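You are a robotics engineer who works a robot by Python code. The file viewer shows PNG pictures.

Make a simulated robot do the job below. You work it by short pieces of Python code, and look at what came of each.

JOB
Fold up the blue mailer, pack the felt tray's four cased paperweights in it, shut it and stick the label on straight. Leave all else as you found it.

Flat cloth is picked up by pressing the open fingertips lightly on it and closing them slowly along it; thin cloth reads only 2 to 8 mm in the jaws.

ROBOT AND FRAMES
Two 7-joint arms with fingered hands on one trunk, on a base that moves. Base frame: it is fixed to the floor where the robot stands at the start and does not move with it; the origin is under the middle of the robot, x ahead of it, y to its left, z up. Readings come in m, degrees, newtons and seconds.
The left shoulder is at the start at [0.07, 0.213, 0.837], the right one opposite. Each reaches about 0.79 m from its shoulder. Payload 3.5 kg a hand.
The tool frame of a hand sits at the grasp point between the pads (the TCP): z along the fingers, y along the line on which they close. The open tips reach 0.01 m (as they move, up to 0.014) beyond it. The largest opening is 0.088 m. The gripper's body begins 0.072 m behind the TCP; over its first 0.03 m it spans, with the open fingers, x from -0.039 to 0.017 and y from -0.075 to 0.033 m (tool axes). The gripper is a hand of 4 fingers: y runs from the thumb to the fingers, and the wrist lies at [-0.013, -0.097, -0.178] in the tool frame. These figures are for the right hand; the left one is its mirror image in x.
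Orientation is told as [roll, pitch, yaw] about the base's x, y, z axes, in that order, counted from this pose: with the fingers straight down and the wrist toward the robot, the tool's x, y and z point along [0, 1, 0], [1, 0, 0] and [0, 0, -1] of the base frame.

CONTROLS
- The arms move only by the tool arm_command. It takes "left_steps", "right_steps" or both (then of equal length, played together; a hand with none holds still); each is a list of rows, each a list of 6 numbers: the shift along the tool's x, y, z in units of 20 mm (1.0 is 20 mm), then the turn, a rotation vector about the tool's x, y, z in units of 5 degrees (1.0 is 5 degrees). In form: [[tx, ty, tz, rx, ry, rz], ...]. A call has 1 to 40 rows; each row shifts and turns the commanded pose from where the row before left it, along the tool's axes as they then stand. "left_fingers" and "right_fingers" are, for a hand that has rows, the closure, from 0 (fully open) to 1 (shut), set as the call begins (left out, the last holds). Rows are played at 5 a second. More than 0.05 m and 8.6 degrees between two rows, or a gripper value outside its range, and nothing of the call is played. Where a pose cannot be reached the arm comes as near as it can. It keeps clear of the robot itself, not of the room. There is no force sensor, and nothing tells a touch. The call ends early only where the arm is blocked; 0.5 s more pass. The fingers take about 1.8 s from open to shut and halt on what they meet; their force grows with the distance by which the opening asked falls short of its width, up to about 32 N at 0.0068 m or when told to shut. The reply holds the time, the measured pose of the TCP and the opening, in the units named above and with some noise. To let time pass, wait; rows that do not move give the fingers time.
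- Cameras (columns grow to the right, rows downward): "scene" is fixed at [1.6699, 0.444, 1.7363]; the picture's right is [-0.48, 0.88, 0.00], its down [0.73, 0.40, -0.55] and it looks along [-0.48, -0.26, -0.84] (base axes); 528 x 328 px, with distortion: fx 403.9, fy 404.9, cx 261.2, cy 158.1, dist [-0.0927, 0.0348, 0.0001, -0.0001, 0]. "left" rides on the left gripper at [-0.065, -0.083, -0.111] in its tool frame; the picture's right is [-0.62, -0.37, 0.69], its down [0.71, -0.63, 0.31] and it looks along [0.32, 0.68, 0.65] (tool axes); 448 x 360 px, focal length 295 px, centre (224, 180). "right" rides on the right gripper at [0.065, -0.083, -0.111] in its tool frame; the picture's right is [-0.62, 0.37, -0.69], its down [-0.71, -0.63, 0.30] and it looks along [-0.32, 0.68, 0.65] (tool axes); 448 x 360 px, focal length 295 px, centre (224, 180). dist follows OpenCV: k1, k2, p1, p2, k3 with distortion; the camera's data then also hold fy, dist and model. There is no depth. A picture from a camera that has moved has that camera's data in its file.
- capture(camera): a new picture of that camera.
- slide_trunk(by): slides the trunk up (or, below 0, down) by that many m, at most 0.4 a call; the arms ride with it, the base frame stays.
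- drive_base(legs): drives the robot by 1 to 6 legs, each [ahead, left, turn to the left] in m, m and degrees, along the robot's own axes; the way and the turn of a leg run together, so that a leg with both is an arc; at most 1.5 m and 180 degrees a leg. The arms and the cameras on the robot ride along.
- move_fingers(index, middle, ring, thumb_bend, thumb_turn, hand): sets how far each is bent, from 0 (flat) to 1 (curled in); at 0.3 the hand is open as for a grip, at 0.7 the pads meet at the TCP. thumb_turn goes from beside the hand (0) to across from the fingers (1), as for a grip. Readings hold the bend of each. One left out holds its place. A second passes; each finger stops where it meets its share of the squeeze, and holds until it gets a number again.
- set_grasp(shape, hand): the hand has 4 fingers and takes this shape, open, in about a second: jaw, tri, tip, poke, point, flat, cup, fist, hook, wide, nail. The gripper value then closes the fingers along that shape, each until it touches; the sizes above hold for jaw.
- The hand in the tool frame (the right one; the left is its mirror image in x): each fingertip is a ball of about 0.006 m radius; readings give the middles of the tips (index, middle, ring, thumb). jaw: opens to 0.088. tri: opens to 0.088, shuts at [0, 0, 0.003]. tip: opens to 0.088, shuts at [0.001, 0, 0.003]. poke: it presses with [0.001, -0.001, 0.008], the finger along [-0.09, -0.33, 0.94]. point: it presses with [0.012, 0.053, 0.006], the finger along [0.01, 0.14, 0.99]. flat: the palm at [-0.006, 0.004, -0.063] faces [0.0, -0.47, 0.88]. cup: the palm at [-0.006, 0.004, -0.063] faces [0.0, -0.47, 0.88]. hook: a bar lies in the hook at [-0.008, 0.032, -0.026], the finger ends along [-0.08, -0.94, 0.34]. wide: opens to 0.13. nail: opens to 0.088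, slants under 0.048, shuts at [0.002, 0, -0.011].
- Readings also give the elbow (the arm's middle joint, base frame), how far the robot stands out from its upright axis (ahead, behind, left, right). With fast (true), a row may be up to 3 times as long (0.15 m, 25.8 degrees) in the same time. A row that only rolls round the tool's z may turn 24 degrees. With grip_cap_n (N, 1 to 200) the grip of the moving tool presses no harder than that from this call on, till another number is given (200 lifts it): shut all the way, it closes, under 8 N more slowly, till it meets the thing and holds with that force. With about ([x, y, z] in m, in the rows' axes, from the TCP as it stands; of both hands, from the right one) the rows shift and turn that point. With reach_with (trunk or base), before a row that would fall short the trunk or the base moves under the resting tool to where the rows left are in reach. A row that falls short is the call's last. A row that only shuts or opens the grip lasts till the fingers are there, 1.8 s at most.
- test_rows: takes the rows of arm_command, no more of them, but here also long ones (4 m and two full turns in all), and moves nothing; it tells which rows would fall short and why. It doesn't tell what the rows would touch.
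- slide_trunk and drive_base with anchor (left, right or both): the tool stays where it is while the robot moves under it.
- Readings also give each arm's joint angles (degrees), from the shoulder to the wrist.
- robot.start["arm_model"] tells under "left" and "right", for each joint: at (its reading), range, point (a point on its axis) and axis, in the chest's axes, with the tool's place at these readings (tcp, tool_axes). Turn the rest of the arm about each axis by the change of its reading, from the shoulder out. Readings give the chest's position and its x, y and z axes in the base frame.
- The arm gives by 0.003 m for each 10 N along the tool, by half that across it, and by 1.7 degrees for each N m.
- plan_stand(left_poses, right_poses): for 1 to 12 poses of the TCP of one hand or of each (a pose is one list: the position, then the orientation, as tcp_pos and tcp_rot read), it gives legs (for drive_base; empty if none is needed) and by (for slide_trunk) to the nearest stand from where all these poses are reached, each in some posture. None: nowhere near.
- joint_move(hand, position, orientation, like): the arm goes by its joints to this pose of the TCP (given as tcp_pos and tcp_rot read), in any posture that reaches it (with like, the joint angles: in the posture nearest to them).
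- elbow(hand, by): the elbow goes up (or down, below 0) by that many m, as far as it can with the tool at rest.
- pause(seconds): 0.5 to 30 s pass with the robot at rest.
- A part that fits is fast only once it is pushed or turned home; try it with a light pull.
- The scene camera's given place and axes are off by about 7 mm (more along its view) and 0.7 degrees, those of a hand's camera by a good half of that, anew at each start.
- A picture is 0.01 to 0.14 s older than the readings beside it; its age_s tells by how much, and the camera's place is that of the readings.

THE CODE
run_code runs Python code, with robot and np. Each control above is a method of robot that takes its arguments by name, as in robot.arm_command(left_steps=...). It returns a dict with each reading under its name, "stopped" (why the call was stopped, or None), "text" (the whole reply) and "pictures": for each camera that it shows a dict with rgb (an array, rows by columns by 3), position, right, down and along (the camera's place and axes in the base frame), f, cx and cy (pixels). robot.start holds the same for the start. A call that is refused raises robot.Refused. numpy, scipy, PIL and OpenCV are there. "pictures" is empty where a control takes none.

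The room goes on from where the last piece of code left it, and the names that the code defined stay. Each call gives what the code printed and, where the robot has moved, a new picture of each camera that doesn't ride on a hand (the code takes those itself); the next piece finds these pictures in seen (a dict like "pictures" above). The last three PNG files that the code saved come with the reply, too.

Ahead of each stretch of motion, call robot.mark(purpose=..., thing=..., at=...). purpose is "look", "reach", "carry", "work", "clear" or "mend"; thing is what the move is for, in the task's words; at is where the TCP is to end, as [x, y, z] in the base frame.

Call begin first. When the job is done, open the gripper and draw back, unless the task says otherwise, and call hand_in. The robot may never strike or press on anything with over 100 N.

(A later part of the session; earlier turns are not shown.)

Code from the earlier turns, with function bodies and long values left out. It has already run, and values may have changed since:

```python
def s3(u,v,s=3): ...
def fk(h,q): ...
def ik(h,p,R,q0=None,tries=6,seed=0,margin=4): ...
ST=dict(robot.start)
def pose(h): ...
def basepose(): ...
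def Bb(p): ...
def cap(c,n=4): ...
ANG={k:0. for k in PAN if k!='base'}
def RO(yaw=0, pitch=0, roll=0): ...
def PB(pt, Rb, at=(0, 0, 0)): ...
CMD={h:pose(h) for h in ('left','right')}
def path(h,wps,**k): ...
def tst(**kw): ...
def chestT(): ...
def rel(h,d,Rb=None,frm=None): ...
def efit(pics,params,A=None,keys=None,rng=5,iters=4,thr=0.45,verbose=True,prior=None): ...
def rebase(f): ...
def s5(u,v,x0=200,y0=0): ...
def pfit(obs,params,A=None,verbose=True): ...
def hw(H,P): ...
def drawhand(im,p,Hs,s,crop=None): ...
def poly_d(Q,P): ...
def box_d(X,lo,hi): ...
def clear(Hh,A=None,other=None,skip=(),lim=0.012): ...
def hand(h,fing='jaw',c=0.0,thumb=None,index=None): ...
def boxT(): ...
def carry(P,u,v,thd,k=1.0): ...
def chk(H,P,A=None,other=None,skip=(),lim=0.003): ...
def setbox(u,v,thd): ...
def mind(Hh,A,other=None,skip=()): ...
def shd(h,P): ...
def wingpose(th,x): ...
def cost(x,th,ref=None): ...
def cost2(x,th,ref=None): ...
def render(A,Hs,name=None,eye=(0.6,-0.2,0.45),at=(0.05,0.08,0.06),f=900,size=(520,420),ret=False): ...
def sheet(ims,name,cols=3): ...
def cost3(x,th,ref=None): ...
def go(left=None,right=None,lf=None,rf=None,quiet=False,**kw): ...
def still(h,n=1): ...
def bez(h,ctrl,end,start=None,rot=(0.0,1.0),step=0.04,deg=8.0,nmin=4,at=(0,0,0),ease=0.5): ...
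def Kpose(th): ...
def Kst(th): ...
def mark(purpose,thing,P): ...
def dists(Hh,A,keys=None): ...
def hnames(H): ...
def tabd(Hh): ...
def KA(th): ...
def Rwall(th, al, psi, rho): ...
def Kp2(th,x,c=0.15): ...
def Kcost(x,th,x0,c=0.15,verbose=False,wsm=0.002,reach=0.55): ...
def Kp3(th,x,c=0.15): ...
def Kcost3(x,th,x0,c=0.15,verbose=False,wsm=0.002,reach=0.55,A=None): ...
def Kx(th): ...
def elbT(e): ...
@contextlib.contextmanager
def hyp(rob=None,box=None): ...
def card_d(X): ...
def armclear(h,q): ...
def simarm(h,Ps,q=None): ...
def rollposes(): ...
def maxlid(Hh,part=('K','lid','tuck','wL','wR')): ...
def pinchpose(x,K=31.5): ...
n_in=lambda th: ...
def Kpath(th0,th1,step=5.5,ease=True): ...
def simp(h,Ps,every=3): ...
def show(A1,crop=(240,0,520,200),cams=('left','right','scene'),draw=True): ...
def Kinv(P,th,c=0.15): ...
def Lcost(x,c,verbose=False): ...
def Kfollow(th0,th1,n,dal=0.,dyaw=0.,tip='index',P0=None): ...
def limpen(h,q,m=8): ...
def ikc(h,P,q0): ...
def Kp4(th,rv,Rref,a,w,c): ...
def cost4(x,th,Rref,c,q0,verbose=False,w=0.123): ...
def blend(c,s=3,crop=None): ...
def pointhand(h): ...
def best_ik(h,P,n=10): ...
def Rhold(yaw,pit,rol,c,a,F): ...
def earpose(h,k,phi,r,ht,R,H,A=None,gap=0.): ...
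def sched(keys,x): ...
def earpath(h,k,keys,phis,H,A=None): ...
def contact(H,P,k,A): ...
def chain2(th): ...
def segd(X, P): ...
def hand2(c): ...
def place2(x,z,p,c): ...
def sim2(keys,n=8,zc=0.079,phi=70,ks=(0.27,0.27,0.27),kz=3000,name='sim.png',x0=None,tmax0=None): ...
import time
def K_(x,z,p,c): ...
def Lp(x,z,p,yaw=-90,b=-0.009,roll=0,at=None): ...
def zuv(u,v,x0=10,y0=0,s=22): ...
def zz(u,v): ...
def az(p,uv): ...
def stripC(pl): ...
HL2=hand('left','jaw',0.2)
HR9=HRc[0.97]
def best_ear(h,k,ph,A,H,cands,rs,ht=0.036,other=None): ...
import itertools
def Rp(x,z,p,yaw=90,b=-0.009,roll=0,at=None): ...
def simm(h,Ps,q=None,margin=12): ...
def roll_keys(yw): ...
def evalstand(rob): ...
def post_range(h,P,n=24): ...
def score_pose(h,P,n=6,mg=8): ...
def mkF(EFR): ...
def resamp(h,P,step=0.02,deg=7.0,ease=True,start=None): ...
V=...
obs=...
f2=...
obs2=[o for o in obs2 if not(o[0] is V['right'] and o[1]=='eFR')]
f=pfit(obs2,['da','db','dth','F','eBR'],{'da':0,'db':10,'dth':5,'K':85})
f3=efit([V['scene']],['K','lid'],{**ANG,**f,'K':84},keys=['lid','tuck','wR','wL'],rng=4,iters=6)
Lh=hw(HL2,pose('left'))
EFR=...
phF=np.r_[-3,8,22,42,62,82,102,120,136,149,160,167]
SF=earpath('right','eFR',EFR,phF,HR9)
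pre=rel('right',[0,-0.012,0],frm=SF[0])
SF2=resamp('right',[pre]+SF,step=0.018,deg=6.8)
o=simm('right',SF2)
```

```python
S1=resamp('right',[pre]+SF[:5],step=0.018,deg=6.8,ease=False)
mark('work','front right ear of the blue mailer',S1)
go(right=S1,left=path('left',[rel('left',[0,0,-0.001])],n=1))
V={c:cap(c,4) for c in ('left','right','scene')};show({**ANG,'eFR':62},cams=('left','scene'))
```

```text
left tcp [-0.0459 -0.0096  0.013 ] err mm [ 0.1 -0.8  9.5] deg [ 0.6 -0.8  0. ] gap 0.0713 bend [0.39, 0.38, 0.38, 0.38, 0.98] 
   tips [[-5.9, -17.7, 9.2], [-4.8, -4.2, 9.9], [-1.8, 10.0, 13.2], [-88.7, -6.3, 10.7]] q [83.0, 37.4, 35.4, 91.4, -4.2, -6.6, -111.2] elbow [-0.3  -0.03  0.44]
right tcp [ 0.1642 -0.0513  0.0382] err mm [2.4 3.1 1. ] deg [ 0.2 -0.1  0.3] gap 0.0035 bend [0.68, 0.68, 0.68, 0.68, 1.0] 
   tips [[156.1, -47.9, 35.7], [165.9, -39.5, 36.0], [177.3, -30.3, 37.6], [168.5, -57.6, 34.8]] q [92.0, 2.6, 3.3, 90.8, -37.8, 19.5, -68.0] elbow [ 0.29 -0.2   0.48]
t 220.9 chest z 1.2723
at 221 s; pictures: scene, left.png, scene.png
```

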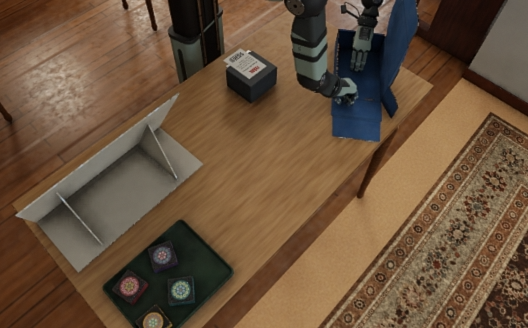

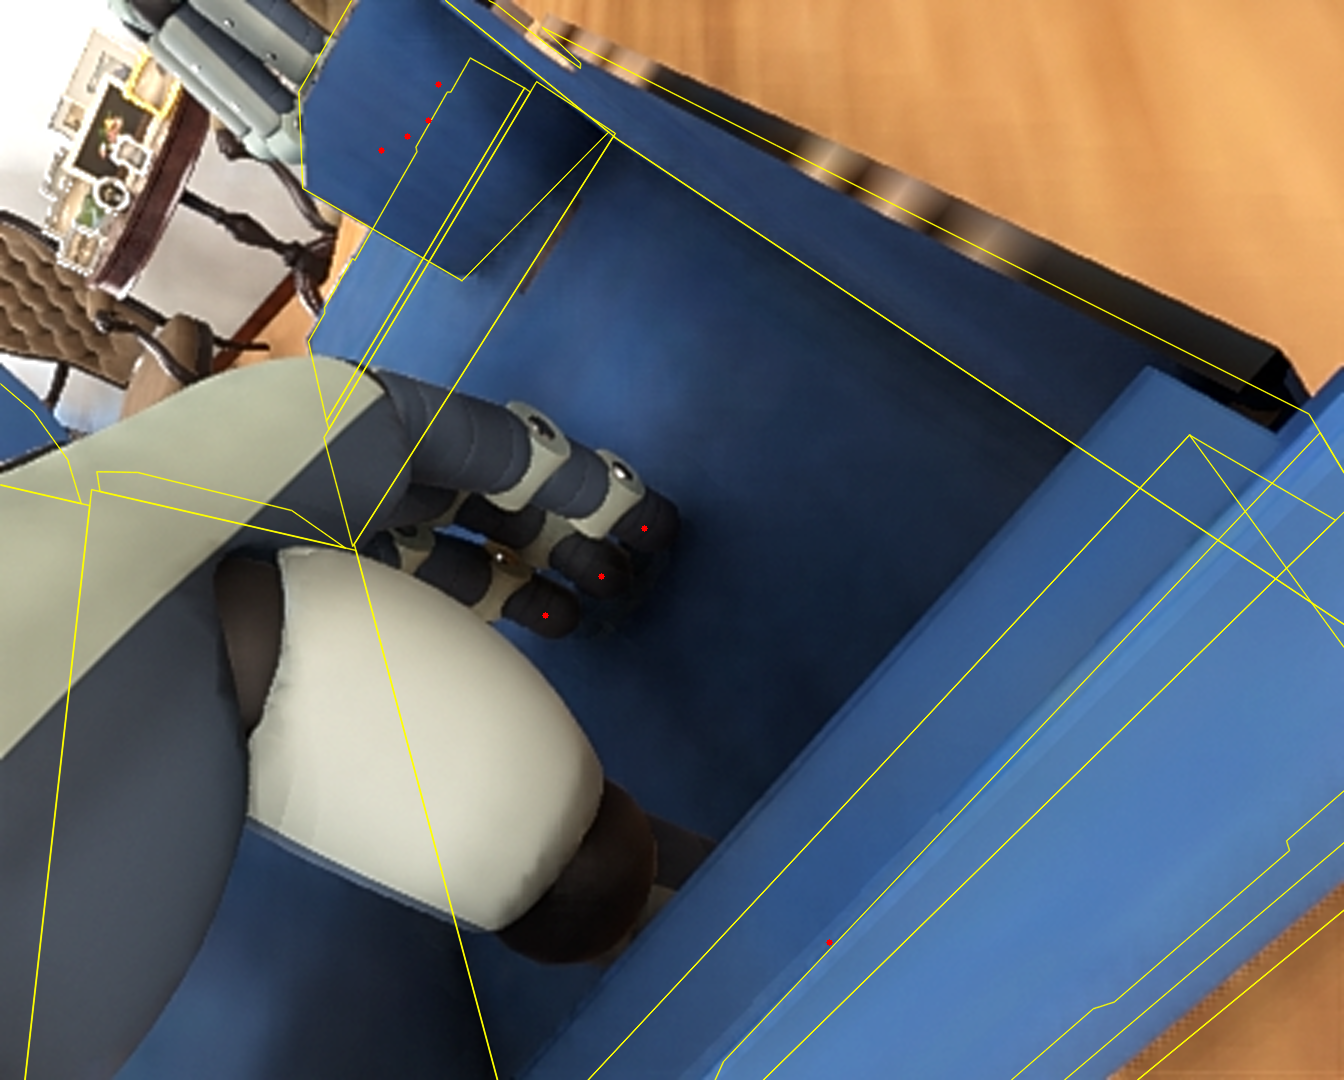

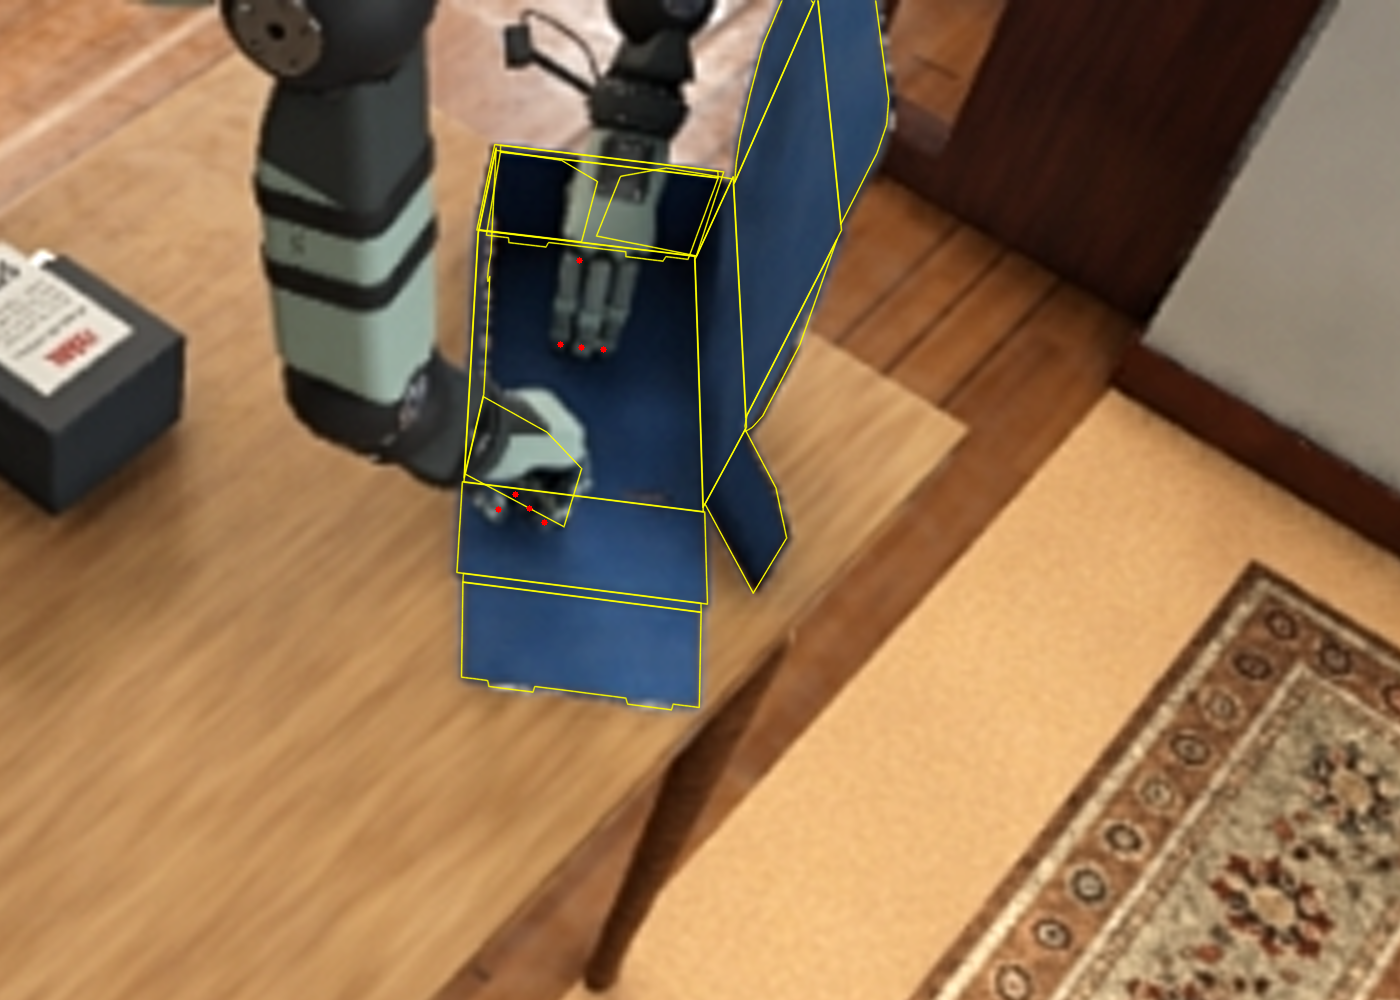

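```python
CMD['right']=rel('right',[0.002,0.002,0.001])
S2=resamp('right',SF[5:],step=0.016,deg=6.5,ease=False)
if tst(right=S2):
    mark('work','front right ear of the blue mailer',S2)
    go(right=S2+[S2[-1]])
    V={c:cap(c,4) for c in ('left','right','scene')};show({**ANG,'eFR':167},cams=('left','right'))
```

```text
every row is in reach
left tcp [-0.0441 -0.01    0.0142] err mm [ 1.9 -1.2 10.7] deg [ 0.3 -0.6 -0.1] gap 0.0704 bend [0.39, 0.4, 0.38, 0.37, 0.99] 
   tips [[-5.5, -18.0, 10.3], [-3.6, -4.5, 12.4], [0.0, 9.6, 14.2], [-86.1, -6.0, 10.7]] q [83.1, 37.1, 35.5, 91.4, -3.8, -6.5, -110.8] elbow [-0.29 -0.03  0.44]
right tcp [ 0.0847 -0.0519  0.0363] err mm [-1.4 -1.1 -1. ] deg [-0.1 -0.2  0.2] gap 0.0033 bend [0.68, 0.69, 0.68, 0.68, 1.0] 
   tips [[75.3, -55.6, 36.0], [78.1, -42.2, 34.9], [77.7, -28.2, 36.6], [91.9, -52.8, 32.1]] q [79.1, -5.0, 0.1, 54.8, -56.1, -24.1, -77.2] elbow [ 0.25 -0.2   0.41]
t 224.0 chest z 1.273
at 224 s; pictures: scene, left.png, right.png
```

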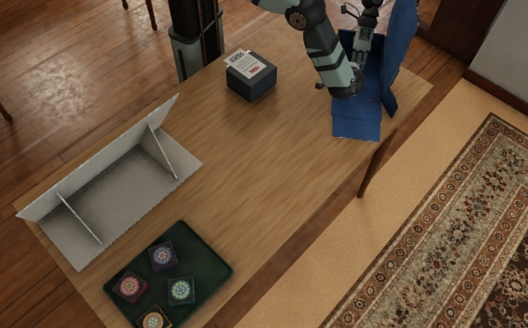

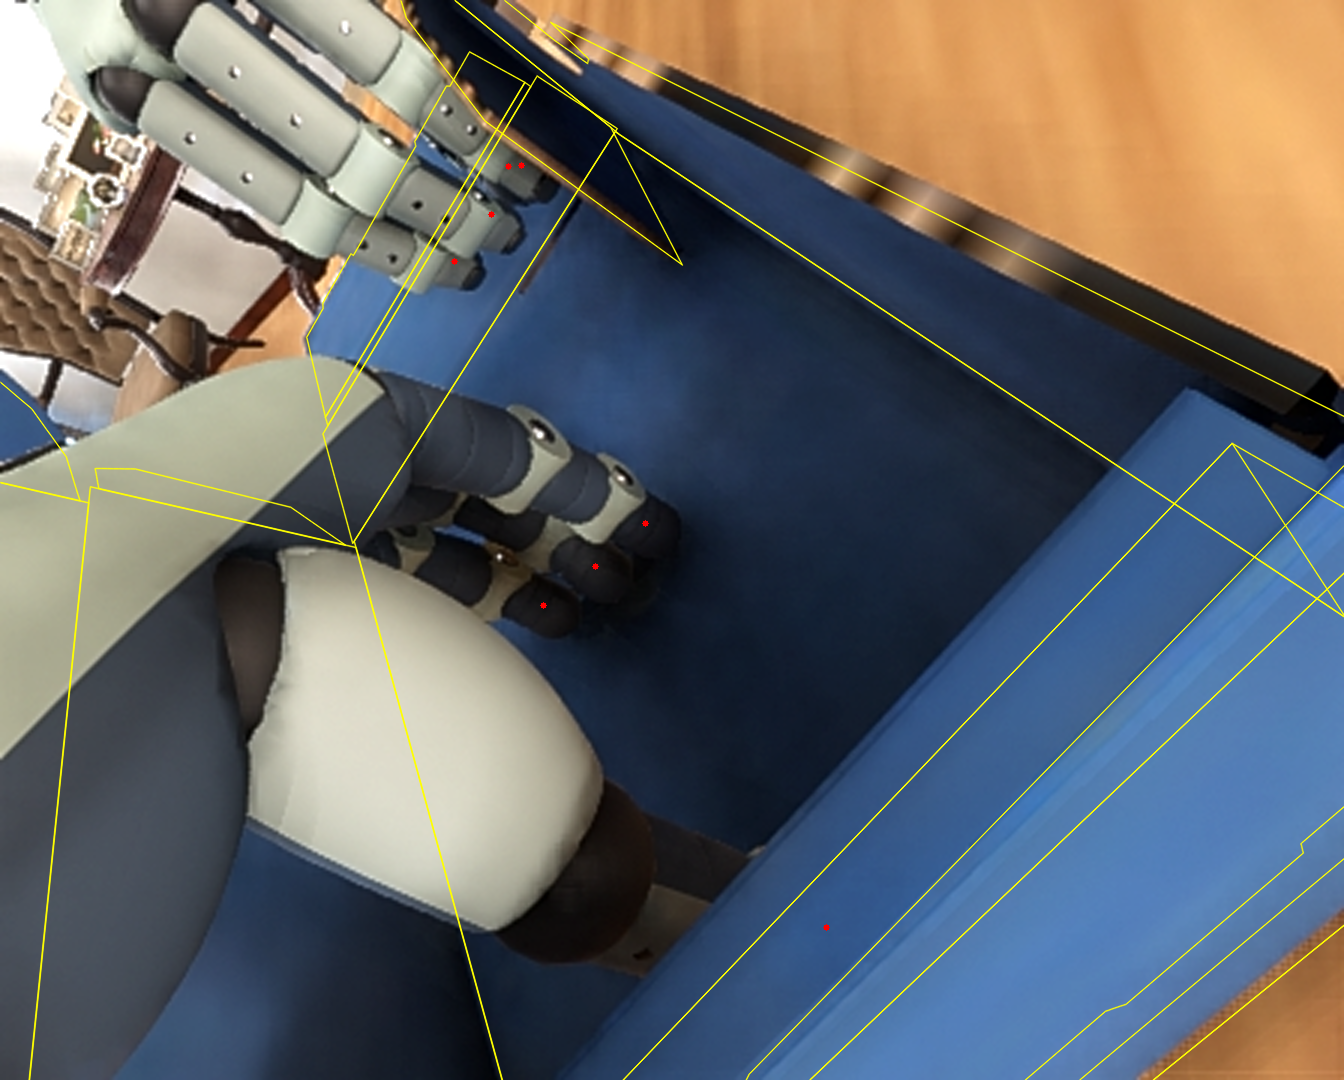

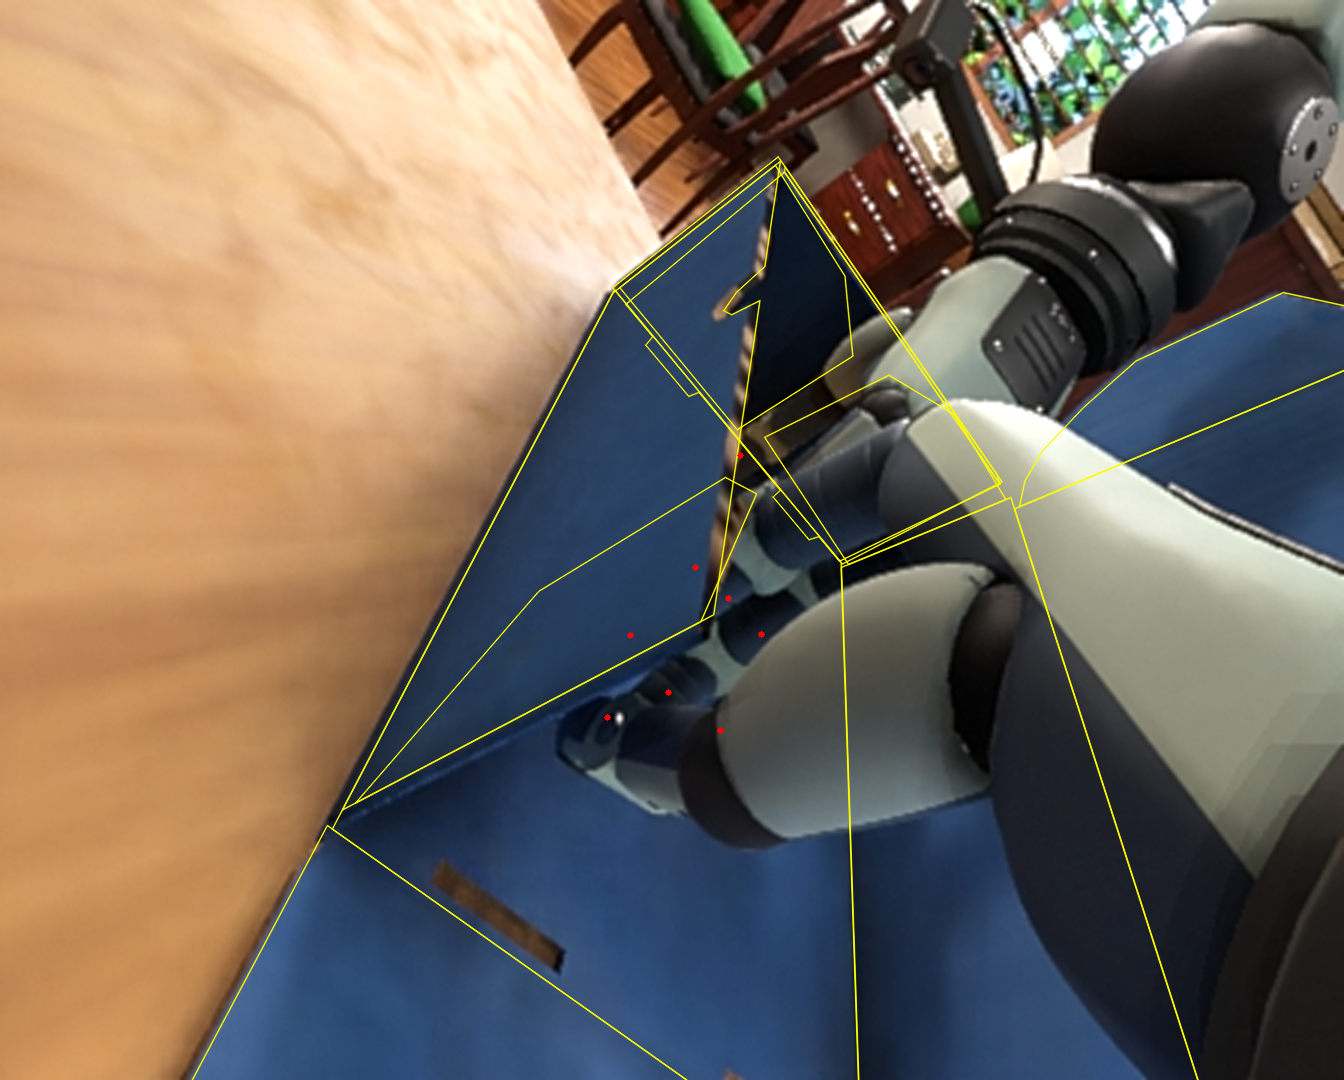

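```python
ANG['eFR']=86
def shd2(h,P):
    c,A=chestT();S_=c+A@fk(h,np.array(ST[h+'_joint angles']))[2][1]
    return np.linalg.norm(P[0]+P[1]@np.array([0.013 if h=='left' else -0.013,-0.097,-0.178])-S_)
for ph in (-24,0,45,90,135,165):
    rows=[]
    for y,p,ro in itertools.product((0,20,40,60),(10,20,32,42),(0,15)):
        P=earpose('right','eBR',ph,0.056,0.034,RO(y,p,ro),HR9)
        c_=clear(hw(HR9,P),{'eBR':ph},Lh,skip=('eBR',),lim=0.05);m=min(c_.values()) if c_ else 50
        ct=contact(HR9,P,'eBR',{'eBR':ph})
        if m>6 and ct[1]<0.068: rows.append((round(shd2('right',P),3),m,y,p,ro,min(c_,key=c_.get),tuple(map(str,ct))))
    rows.sort();print(ph,*rows[:6],sep='\n   ')
```

```text
-24
   (np.float64(0.609), 14.0, 20, 20, 15, 'thumb-table', ('thenar', '0.064', '0.063'))
   (np.float64(0.612), 10.9, 40, 10, 0, 'wrist-wR', ('thumb', '0.064', '0.068'))
   (np.float64(0.613), 12.1, 20, 10, 15, 'cam-wR', ('thenar', '0.064', '0.07'))
   (np.float64(0.613), 13.1, 20, 32, 15, 'thumb-table', ('thenar', '0.064', '0.053'))
   (np.float64(0.614), 13.8, 40, 20, 0, 'thumb-table', ('thenar', '0.067', '0.065'))
   (np.float64(0.623), 12.7, 20, 42, 15, 'thumb-table', ('thumb', '0.063', '0.041'))
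0
   (np.float64(0.57), 13.1, 0, 10, 15, 'palm-wR', ('thumb', '0.067', '0.066'))
45
   (np.float64(0.533), 8.4, 40, 10, 0, 'palm-wR', ('index', '0.041', '0.073'))
   (np.float64(0.535), 17.7, 40, 20, 0, 'middle-wR', ('index', '0.046', '0.07'))
   (np.float64(0.546), 19.7, 40, 32, 0, 'thumb-oR', ('index', '0.051', '0.067'))
   (np.float64(0.562), 19.2, 40, 42, 0, 'thumb-oR', ('index', '0.057', '0.068'))
   (np.float64(0.566), 8.6, 40, 10, 15, 'index-wR', ('index', '0.048', '0.031'))
   (np.float64(0.568), 17.6, 40, 20, 15, 'index-wR', ('index', '0.048', '0.032'))
90
   (np.float64(0.479), 14.5, 20, 20, 0, 'thumb-eFR', ('index', '0.047', '0.066'))
   (np.float64(0.482), 16.2, 20, 10, 0, 'thumb-eFR', ('index', '0.042', '0.064'))
   (np.float64(0.487), 12.1, 20, 32, 0, 'thumb-eFR', ('index', '0.054', '0.068'))
   (np.float64(0.502), 10.3, 20, 42, 0, 'thumb-eFR', ('index', '0.058', '0.064'))
   (np.float64(0.502), 12.8, 20, 20, 15, 'thumb-eFR', ('index', '0.051', '0.033'))
   (np.float64(0.504), 13.4, 20, 10, 15, 'thumb-eFR', ('index', '0.042', '0.06'))
135
   (np.float64(0.474), 14.2, 0, 20, 0, 'thenar-eFR', ('index', '0.051', '0.066'))
   (np.float64(0.475), 16.5, 0, 10, 0, 'thumb-eFR', ('index', '0.048', '0.064'))
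   (np.float64(0.481), 10.6, 0, 10, 15, 'thenar-eFR', ('index', '0.043', '0.064'))
   (np.float64(0.592), 7.5, 60, 32, 15, 'thumb-eFR', ('ring', '0.032', '0.067'))
   (np.float64(0.61), 8.5, 60, 42, 15, 'thumb-eFR', ('ring', '0.038', '0.034'))
165
   (np.float64(0.492), 13.7, 0, 10, 0, 'middle-K', ('index', '0.056', '0.064'))
   (np.float64(0.493), 13.7, 0, 20, 0, 'middle-K', ('index', '0.058', '0.066'))
   (np.float64(0.495), 8.5, 20, 10, 0, 'ring-K', ('ring', '0.036', '0.067'))
   (np.float64(0.495), 10.9, 0, 10, 15, 'middle-K', ('index', '0.05', '0.064'))
   (np.float64(0.496), 8.8, 20, 20, 0, 'ring-K', ('middle', '0.049', '0.066'))
   (np.float64(0.496), 10.9, 0, 20, 15, 'middle-K', ('index', '0.051', '0.067'))
at 224 s; pictures: none, as the robot has not moved
```

```python
def score_pose(h,P,mg=8,seeds=None):
    c,A=chestT();res=[]
    d=shd2(h,P)
    if d>0.588: return None,d
    seeds=seeds or ([ST['left_joint angles']] if h=='left' else [[30,45,95,55,-30,-65,-115],[60,40,50,60,-50,-50,-100],[79,-5,0,55,-56,-24,-77],[10,40,125,55,-10,-70,-125]])
    for q0 in seeds:
        e,q=ik(h,A.T@(P[0]-c),A.T@P[1],q0=np.array(q0,float),tries=1,margin=mg)
        if e<1e-3: res.append(armclear(h,q)[0])
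    return (min(res) if res else None),d
PB0=earpose('right','eBR',-24,0.054,0.034,RO(42,22,0),HR9)
Ltop=PB([-0.156,-0.004,0.08],RO(-90,0,0))
res=[];print(basepose())
for (u,v) in [(0.346,-0.018),(0.36,0.02),(0.39,0.02)]:
    for hd in (104,112,120,128):
        for z in (1.16,1.19,1.22,1.25,1.27):
            with hyp(rob=(u,v,hd,z)):
                sl=[score_pose('left',p) for p in (CMD['left'],Ltop)];sb=score_pose('right',PB0)
                if any(s[0] is None for s in sl+[sb]): continue
                for yw in (62,72,82):
                    rk=roll_keys(yw);rk[0]=Rp(-0.175,0.016,48,yw-8);sc=[score_pose('right',rk[i],mg=12) for i in (0,3,6,8,9)]
                    if all(s[0] is not None for s in sc): res.append((min(s[0] for s in sc+[sb]),u,v,hd,z,yw,[round(float(s[1]),3) for s in sc+[sb]]))
res.sort(key=lambda x:-x[0])
for r_ in res[:30]: print(np.round(r_[0],3),r_[1:])
```

```text
[ 3.49757766e-01 -1.77086100e-02  1.03900000e+02]
0.147 (0.36, 0.02, 128, 1.25, 82, [0.567, 0.521, 0.56, 0.445, 0.438, 0.508])
0.139 (0.39, 0.02, 128, 1.25, 82, [0.565, 0.523, 0.566, 0.456, 0.452, 0.519])
0.138 (0.36, 0.02, 120, 1.25, 82, [0.579, 0.537, 0.577, 0.468, 0.462, 0.53])
0.134 (0.346, -0.018, 128, 1.22, 82, [0.578, 0.53, 0.56, 0.454, 0.443, 0.514])
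0.133 (0.36, 0.02, 128, 1.22, 82, [0.547, 0.501, 0.537, 0.428, 0.421, 0.49])
0.128 (0.39, 0.02, 120, 1.25, 82, [0.578, 0.541, 0.584, 0.48, 0.478, 0.542])
0.124 (0.39, 0.02, 128, 1.22, 82, [0.545, 0.504, 0.543, 0.44, 0.436, 0.501])
0.121 (0.36, 0.02, 120, 1.22, 82, [0.56, 0.518, 0.555, 0.452, 0.447, 0.513])
0.121 (0.39, 0.02, 128, 1.27, 72, [0.558, 0.514, 0.562, 0.467, 0.463, 0.531])
0.121 (0.36, 0.02, 128, 1.19, 82, [0.528, 0.482, 0.515, 0.413, 0.406, 0.473])
0.117 (0.36, 0.02, 120, 1.27, 72, [0.571, 0.527, 0.572, 0.479, 0.474, 0.542])
0.113 (0.36, 0.02, 112, 1.22, 82, [0.577, 0.538, 0.574, 0.478, 0.474, 0.538])
0.112 (0.346, -0.018, 120, 1.19, 82, [0.573, 0.529, 0.556, 0.464, 0.454, 0.522])
0.112 (0.39, 0.02, 128, 1.25, 72, [0.543, 0.5, 0.546, 0.456, 0.452, 0.519])
0.111 (0.39, 0.02, 120, 1.22, 82, [0.559, 0.522, 0.562, 0.465, 0.463, 0.525])
0.111 (0.39, 0.02, 128, 1.19, 82, [0.526, 0.485, 0.521, 0.425, 0.422, 0.485])
0.11 (0.346, -0.018, 120, 1.25, 72, [0.587, 0.54, 0.577, 0.492, 0.483, 0.554])
0.11 (0.36, 0.02, 128, 1.16, 82, [0.51, 0.464, 0.494, 0.4, 0.393, 0.458])
0.11 (0.39, 0.02, 120, 1.27, 72, [0.57, 0.53, 0.578, 0.491, 0.488, 0.554])
0.107 (0.36, 0.02, 128, 1.22, 72, [0.526, 0.477, 0.517, 0.428, 0.421, 0.49])
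0.107 (0.36, 0.02, 120, 1.19, 82, [0.541, 0.5, 0.533, 0.438, 0.433, 0.497])
0.107 (0.36, 0.02, 120, 1.25, 72, [0.558, 0.513, 0.556, 0.468, 0.462, 0.53])
0.103 (0.39, 0.02, 112, 1.22, 82, [0.577, 0.543, 0.582, 0.492, 0.49, 0.551])
0.1 (0.39, 0.02, 128, 1.22, 72, [0.523, 0.479, 0.523, 0.44, 0.436, 0.501])
0.1 (0.346, -0.018, 120, 1.16, 82, [0.557, 0.513, 0.537, 0.452, 0.443, 0.508])
0.1 (0.39, 0.02, 128, 1.16, 82, [0.508, 0.467, 0.5, 0.412, 0.409, 0.47])
0.099 (0.39, 0.02, 120, 1.25, 72, [0.556, 0.516, 0.563, 0.48, 0.478, 0.542])
0.099 (0.36, 0.02, 128, 1.19, 72, [0.506, 0.457, 0.494, 0.413, 0.406, 0.473])
0.099 (0.36, 0.02, 112, 1.25, 72, [0.573, 0.532, 0.574, 0.493, 0.489, 0.555])
0.098 (0.36, 0.02, 112, 1.19, 82, [0.559, 0.521, 0.553, 0.465, 0.461, 0.523])
at 224 s; pictures: none, as the robot has not moved
```

```python
for r_ in res:
    if r_[1]==0.346: print(np.round(r_[0],3),r_[1:])
print({k:v for k,v in ST.items() if 'stands' in k})
```

```text
0.134 (0.346, -0.018, 128, 1.22, 82, [0.578, 0.53, 0.56, 0.454, 0.443, 0.514])
0.112 (0.346, -0.018, 120, 1.19, 82, [0.573, 0.529, 0.556, 0.464, 0.454, 0.522])
0.11 (0.346, -0.018, 120, 1.25, 72, [0.587, 0.54, 0.577, 0.492, 0.483, 0.554])
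0.1 (0.346, -0.018, 120, 1.16, 82, [0.557, 0.513, 0.537, 0.452, 0.443, 0.508])
0.096 (0.346, -0.018, 112, 1.16, 82, [0.575, 0.535, 0.558, 0.479, 0.471, 0.534])
0.093 (0.346, -0.018, 120, 1.22, 72, [0.568, 0.521, 0.555, 0.477, 0.468, 0.537])
0.092 (0.346, -0.018, 112, 1.22, 72, [0.584, 0.541, 0.574, 0.503, 0.495, 0.562])
0.091 (0.346, -0.018, 128, 1.19, 72, [0.537, 0.487, 0.516, 0.439, 0.428, 0.498])
0.085 (0.346, -0.018, 128, 1.16, 72, [0.52, 0.469, 0.495, 0.427, 0.416, 0.484])
0.085 (0.346, -0.018, 120, 1.27, 62, [0.578, 0.529, 0.572, 0.503, 0.494, 0.565])
0.08 (0.346, -0.018, 120, 1.19, 72, [0.55, 0.503, 0.533, 0.464, 0.454, 0.522])
0.079 (0.346, -0.018, 128, 1.22, 62, [0.533, 0.481, 0.518, 0.454, 0.443, 0.514])
0.078 (0.346, -0.018, 104, 1.19, 72, [0.586, 0.546, 0.575, 0.519, 0.511, 0.575])
0.076 (0.346, -0.018, 112, 1.19, 72, [0.566, 0.523, 0.553, 0.491, 0.482, 0.548])
0.074 (0.346, -0.018, 120, 1.25, 62, [0.564, 0.515, 0.556, 0.492, 0.483, 0.554])
0.074 (0.346, -0.018, 128, 1.19, 62, [0.514, 0.461, 0.495, 0.439, 0.428, 0.498])
0.072 (0.346, -0.018, 112, 1.25, 62, [0.579, 0.533, 0.574, 0.517, 0.509, 0.578])
0.07 (0.346, -0.018, 120, 1.16, 72, [0.533, 0.486, 0.513, 0.452, 0.443, 0.508])
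0.068 (0.346, -0.018, 128, 1.16, 62, [0.495, 0.443, 0.472, 0.427, 0.416, 0.484])
0.066 (0.346, -0.018, 104, 1.16, 72, [0.571, 0.531, 0.556, 0.508, 0.501, 0.562])
0.065 (0.346, -0.018, 112, 1.16, 72, [0.55, 0.507, 0.533, 0.479, 0.471, 0.534])
0.061 (0.346, -0.018, 120, 1.22, 62, [0.544, 0.495, 0.533, 0.477, 0.468, 0.537])
0.056 (0.346, -0.018, 112, 1.22, 62, [0.559, 0.514, 0.551, 0.503, 0.495, 0.562])
0.051 (0.346, -0.018, 120, 1.19, 62, [0.525, 0.476, 0.511, 0.464, 0.454, 0.522])
0.045 (0.346, -0.018, 120, 1.16, 62, [0.507, 0.459, 0.489, 0.452, 0.443, 0.508])
0.045 (0.346, -0.018, 112, 1.19, 62, [0.541, 0.496, 0.53, 0.491, 0.482, 0.548])
0.045 (0.346, -0.018, 104, 1.19, 62, [0.561, 0.518, 0.551, 0.519, 0.511, 0.575])
0.039 (0.346, -0.018, 112, 1.16, 62, [0.524, 0.478, 0.509, 0.479, 0.471, 0.534])
0.038 (0.346, -0.018, 104, 1.16, 62, [0.544, 0.502, 0.531, 0.508, 0.501, 0.562])
{'stands out': [0.537, 0.265, 0.456, 0.27]}
at 224 s; pictures: none, as the robot has not moved
```

```python
EBR=[(-24,40,20,0,0.054,0.034),(0,40,22,0,0.054,0.034),(45,37,22,0,0.052,0.034),(90,22,18,0,0.050,0.034),(135,6,16,0,0.048,0.034),(166,2,15,0,0.047,0.034)]
phB=np.r_[-24,-10,10,32,55,78,100,120,136,149,158,165]
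SB=earpath('right','eBR',EBR,phB,HR9)
for ph,p in zip(phB,SB): print(ph,Bb(p[0]).round(3),tuple(map(str,contact(HR9,p,'eBR',{'eBR':ph}))),clear(hw(HR9,p),{'eBR':ph},Lh,skip=('eBR',),lim=0.014))
mid=PB([0.205,0.0,0.04],RO(55,18,0))
RT1=bez('right',[[0.10,-0.015,0.037],[0.15,-0.015,0.038]],mid,step=0.022)
print(len(RT1),chk(HR9,RT1,other=Lh,skip=('eFR',),lim=0.01))
if tst(right=RT1):
    mark('clear','front right ear of the blue mailer',RT1)
    go(right=RT1)
    V={c:cap(c,4) for c in ('left','right','scene')};show(ANG,cams=('left','right'))
```

```text
-24 [0.144 0.147 0.029] ('thenar', '0.065', '0.065') {'thumb-table': 13.9}
-10 [0.16  0.138 0.029] ('thenar', '0.076', '0.064') {}
10 [0.173 0.098 0.033] ('thumb', '0.077', '0.046') {}
32 [0.169 0.066 0.036] ('thumb', '0.076', '0.04') {'index-wR': 11.4, 'palm-wR': 13.1}
55 [0.159 0.047 0.038] ('index', '0.043', '0.07') {}
78 [0.145 0.034 0.039] ('index', '0.041', '0.066') {}
100 [0.128 0.027 0.04 ] ('index', '0.041', '0.066') {'thumb-eFR': 7.4, 'thenar-eFR': 12.0}
120 [0.111 0.026 0.04 ] ('index', '0.042', '0.066') {'thumb-eFR': -6.4, 'thenar-eFR': -0.9}
136 [0.098 0.029 0.04 ] ('index', '0.044', '0.065') {'thumb-eFR': 9.3, 'thenar-eFR': 9.3}
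149 [0.087 0.034 0.039] ('index', '0.046', '0.065') {}
158 [0.081 0.038 0.039] ('index', '0.047', '0.065') {}
165 [0.076 0.043 0.039] ('index', '0.048', '0.065') {'index-K': 12.1, 'middle-K': 11.2, 'ring-K': 12.1, 'middle-lid': 13.6, 'ring-lid': 13.2}
9 {}
every row is in reach
left tcp [-0.0437 -0.0097  0.0141] err mm [ 2.3 -0.9 10.6] deg [ 0.3 -0.6 -0.1] gap 0.0698 bend [0.39, 0.4, 0.38, 0.38, 0.98] 
   tips [[-3.8, -18.0, 11.3], [-4.2, -4.0, 11.4], [0.4, 9.8, 14.1], [-85.7, -5.7, 10.6]] q [83.1, 37.1, 35.5, 91.3, -3.9, -6.5, -110.8] elbow [-0.29 -0.03  0.44]
right tcp [0.2034 0.0005 0.0377] err mm [-1.6  0.5 -2.3] deg [-0.2  0.1  0.2] gap 0.0031 bend [0.69, 0.69, 0.68, 0.68, 1.0] 
   tips [[194.6, 1.3, 36.8], [202.6, 12.3, 36.7], [209.5, 24.4, 38.4], [208.9, -3.8, 33.1]] q [77.2, 10.2, 5.6, 52.3, -53.8, -13.1, -68.5] elbow [ 0.32 -0.23  0.4 ]
t 226.4 chest z 1.273
at 226 s; pictures: scene, left.png, right.png
```

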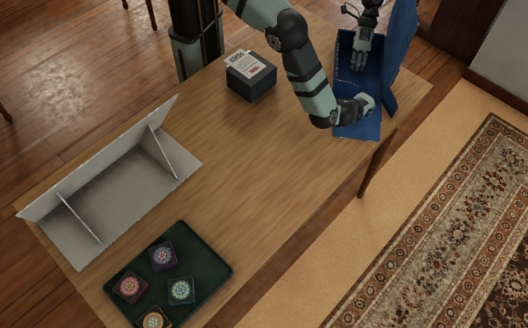

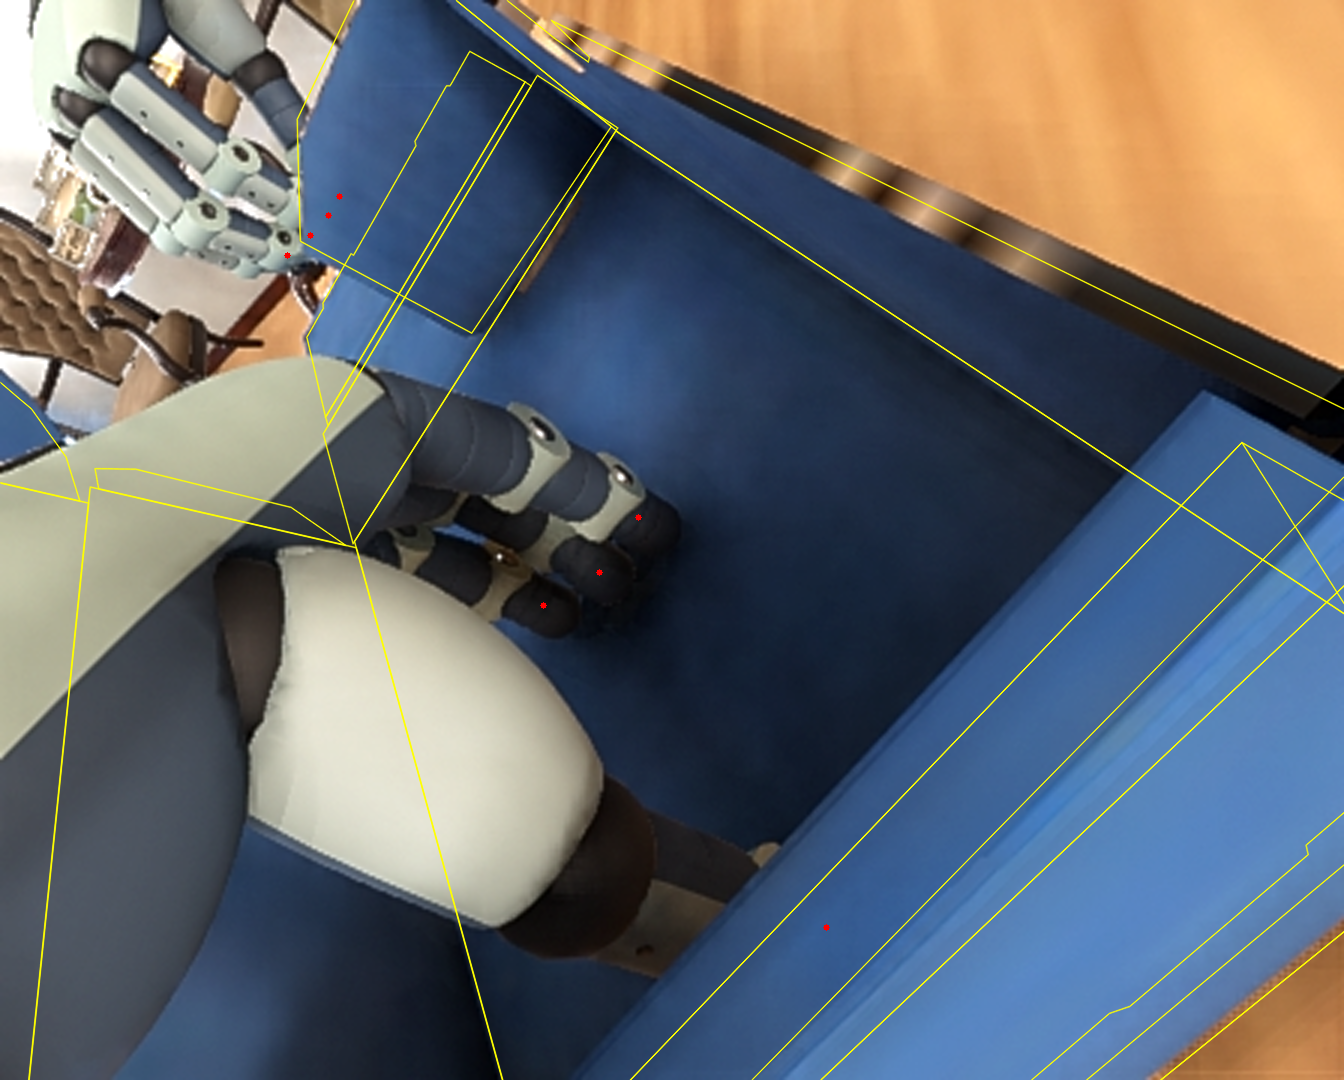

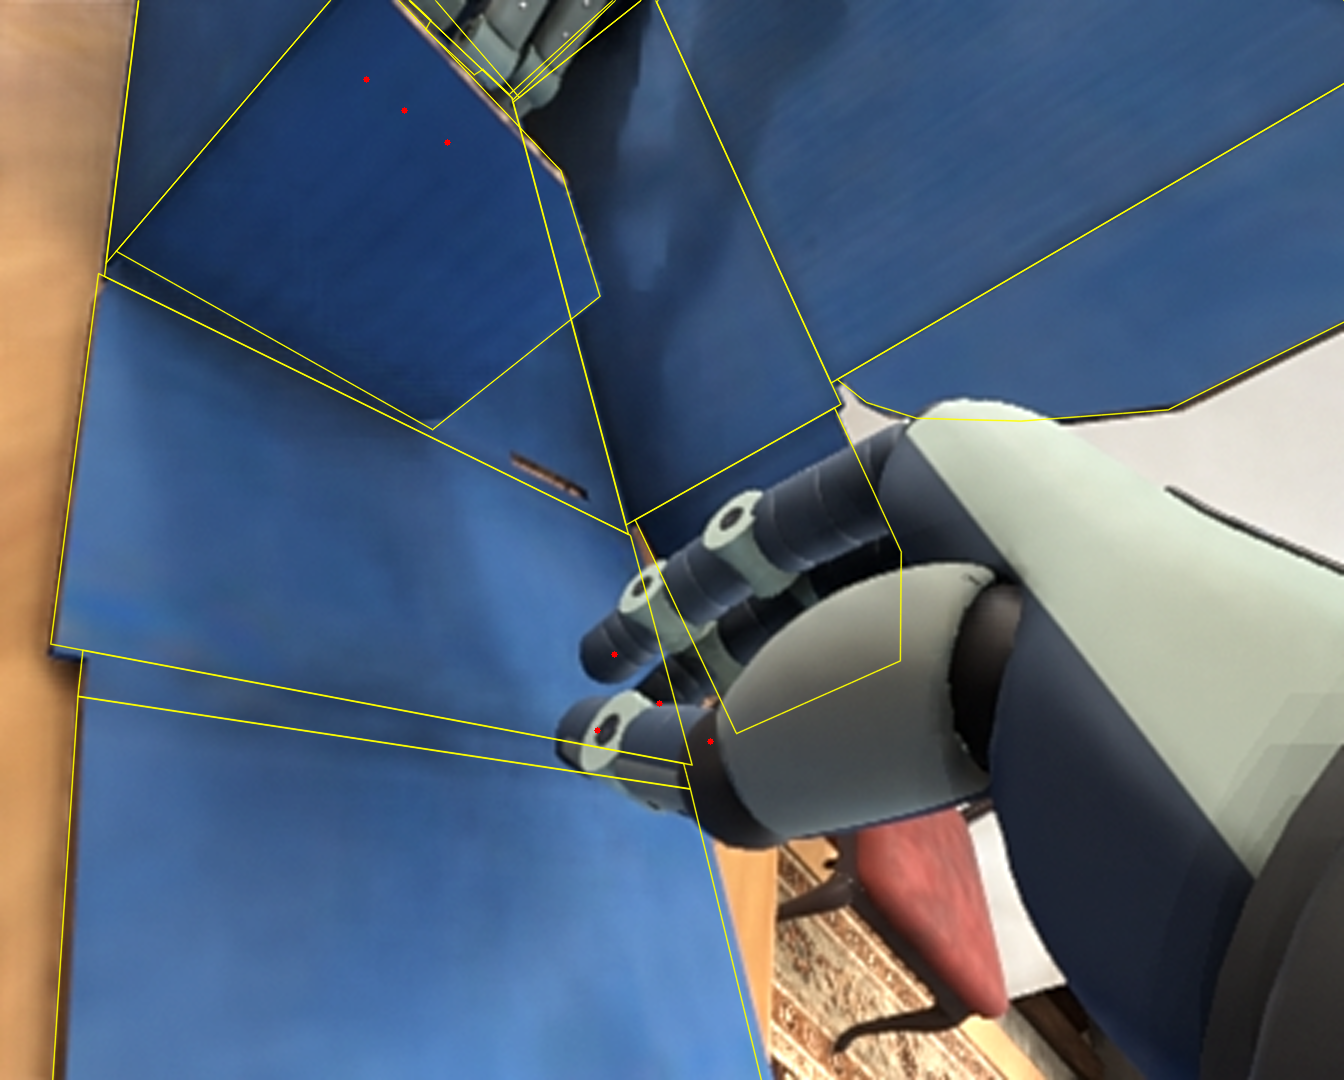

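```python
t0=time.time();ROB=(0.346,-0.018,103.9,1.165)
CAND={}
with hyp(rob=ROB):
    for ph in (-24,0,30,60,90,110,125,145,165):
        rows=[]
        for y,p,ro,r in itertools.product((10,25,40,55,70),(8,18,28),(0,14),(0.042,0.052)):
            P=earpose('right','eBR',ph,r,0.036,RO(y,p,ro),HR9);d=shd2('right',P)
            if d>0.58: continue
            ct=contact(HR9,P,'eBR',{'eBR':ph})
            if not 0.034<ct[1]<0.062: continue
            c_=clear(hw(HR9,P),{'eBR':ph},Lh,skip=('eBR',),lim=0.05);m=min(c_.values())
            if m>3: rows.append((y,p,ro,r,m,round(d,3),min(c_,key=c_.get),tuple(map(str,ct))))
        CAND[ph]=rows
print(time.time()-t0,{k:len(v) for k,v in CAND.items()})
phs=list(CAND);best=[(0,[])]
prevs=[(max(0,12-r[4])*3,[r]) for r in CAND[phs[0]]]
for ph in phs[1:]:
    prevs=[min(((c+((r[0]-p[-1][0])**2+(r[1]-p[-1][1])**2+(r[2]-p[-1][2])**2)/20+abs(r[3]-p[-1][3])*500+max(0,12-r[4])*3,p+[r]) for c,p in prevs),key=lambda x:x[0]) for r in CAND[ph]]
c_,p_=min(prevs,key=lambda x:x[0])
for ph,r in zip(phs,p_): print(ph,r)
```

```text
36.2245671749115 {-24: 8, 0: 2, 30: 9, 60: 26, 90: 40, 110: 35, 125: 19, 145: 28, 165: 30}
-24 (10, 28, 14, 0.052, 7.3, np.float64(0.529), 'palm-wR', ('thenar', '0.051', '0.058'))
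0 (10, 28, 0, 0.052, 5.9, np.float64(0.499), 'palm-wR', ('thenar', '0.06', '0.059'))
30 (55, 28, 0, 0.052, 16.8, np.float64(0.53), 'index-wR', ('index', '0.046', '0.073'))
60 (55, 28, 0, 0.052, 20.4, np.float64(0.506), 'ring-wR', ('index', '0.048', '0.069'))
90 (55, 28, 0, 0.052, 20.1, np.float64(0.485), 'ring-wR', ('index', '0.053', '0.069'))
110 (55, 28, 0, 0.052, 12.4, np.float64(0.478), 'thumb-eFR', ('index', '0.057', '0.064'))
125 (70, 28, 0, 0.052, 12.6, np.float64(0.514), 'thumb-eFR', ('ring', '0.035', '0.074'))
145 (70, 28, 0, 0.052, 9.5, np.float64(0.514), 'thumb-eFR', ('ring', '0.039', '0.069'))
165 (70, 28, 0, 0.052, 11.2, np.float64(0.52), 'ring-K', ('ring', '0.046', '0.069'))
at 226 s; pictures: none, as the robot has not moved
```

```python
ROB=(0.346,-0.018,127,1.272)
with hyp(rob=ROB):
    for ph in (-24,0,25):
        rows=[]
        for y,p,ro,r in itertools.product((55,68,80,92),(8,18,28),(0,14),(0.052,)):
            P=earpose('right','eBR',ph,r,0.036,RO(y,p,ro),HR9);d=shd2('right',P)
            if d>0.586: continue
            ct=contact(HR9,P,'eBR',{'eBR':ph})
            c_=clear(hw(HR9,P),{'eBR':ph},Lh,skip=('eBR',),lim=0.05);m=min(c_.values())
            if m>3: rows.append((y,p,ro,r,m,round(float(d),3),min(c_,key=c_.get),tuple(map(str,ct))))
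        print(ph,*rows,sep='\n   ')
    for yw in (62,68,74):
        rk=roll_keys(yw);rk[0]=Rp(-0.175,0.016,48,yw-8);print(yw,[tuple(np.round([s if s is not None else -9 for s in score_pose('right',rk[i],mg=12)],3)) for i in (0,3,6,8,9)])
```

```text
-24
   (55, 8, 0, 0.052, 18.2, 0.554, 'thumb-table', ('thumb', '0.066', '0.064'))
   (55, 18, 0, 0.052, 16.6, 0.564, 'thumb-table', ('thumb', '0.071', '0.065'))
   (55, 28, 0, 0.052, 15.3, 0.578, 'thumb-table', ('thenar', '0.076', '0.061'))
   (68, 8, 0, 0.052, 18.7, 0.573, 'thumb-table', ('thumb', '0.071', '0.06'))
0
   (55, 8, 0, 0.052, 12.6, 0.534, 'palm-wR', ('thumb', '0.075', '0.06'))
   (55, 8, 14, 0.052, 21.2, 0.567, 'middle-table', ('thumb', '0.075', '0.052'))
   (55, 18, 0, 0.052, 18.0, 0.541, 'palm-wR', ('thumb', '0.078', '0.054'))
   (55, 18, 14, 0.052, 20.7, 0.574, 'thumb-table', ('thumb', '0.074', '0.044'))
   (55, 28, 0, 0.052, 19.2, 0.552, 'thumb-table', ('thumb', '0.078', '0.045'))
   (55, 28, 14, 0.052, 20.0, 0.585, 'thumb-table', ('thumb', '0.075', '0.039'))
   (68, 8, 0, 0.052, 11.4, 0.551, 'palm-wR', ('thumb', '0.076', '0.056'))
   (68, 18, 0, 0.052, 13.7, 0.561, 'palm-wR', ('thumb', '0.077', '0.048'))
   (68, 28, 0, 0.052, 18.0, 0.576, 'index-wR', ('thumb', '0.076', '0.04'))
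   (80, 8, 0, 0.052, 7.3, 0.568, 'palm-wR', ('index', '0.033', '0.073'))
   (80, 18, 0, 0.052, 12.5, 0.584, 'index-wR', ('index', '0.038', '0.071'))
25
   (55, 8, 14, 0.052, 5.9, 0.54, 'palm-wR', ('index', '0.044', '0.032'))
   (55, 18, 0, 0.052, 5.6, 0.513, 'index-wR', ('index', '0.039', '0.071'))
   (55, 18, 14, 0.052, 10.5, 0.548, 'index-wR', ('index', '0.044', '0.034'))
   (55, 28, 0, 0.052, 15.5, 0.528, 'index-wR', ('index', '0.046', '0.073'))
   (55, 28, 14, 0.052, 18.8, 0.561, 'index-wR', ('index', '0.043', '0.035'))
   (68, 8, 14, 0.052, 4.3, 0.565, 'palm-wR', ('index', '0.036', '0.056'))
   (68, 18, 0, 0.052, 6.8, 0.543, 'index-wR', ('index', '0.04', '0.071'))
   (68, 18, 14, 0.052, 9.4, 0.577, 'index-wR', ('index', '0.04', '0.059'))
   (68, 28, 0, 0.052, 16.8, 0.559, 'index-wR', ('index', '0.047', '0.073'))
   (80, 18, 0, 0.052, 8.1, 0.57, 'index-wR', ('index', '0.041', '0.071'))
62 [(np.float64(0.12), np.float64(0.57)), (np.float64(0.092), np.float64(0.518)), (np.float64(-9.0), np.float64(0.561)), (np.float64(0.23), np.float64(0.484)), (np.float64(0.247), np.float64(0.474))]
68 [(np.float64(0.149), np.float64(0.583)), (np.float64(0.112), np.float64(0.532)), (np.float64(0.178), np.float64(0.573)), (np.float64(0.23), np.float64(0.484)), (np.float64(0.247), np.float64(0.474))]
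74 [(np.float64(-9.0), np.float64(0.596)), (np.float64(0.135), np.float64(0.546)), (np.float64(-9.0), np.float64(0.585)), (np.float64(0.23), np.float64(0.484)), (np.float64(0.247), np.float64(0.474))]
at 226 s; pictures: none, as the robot has not moved
```

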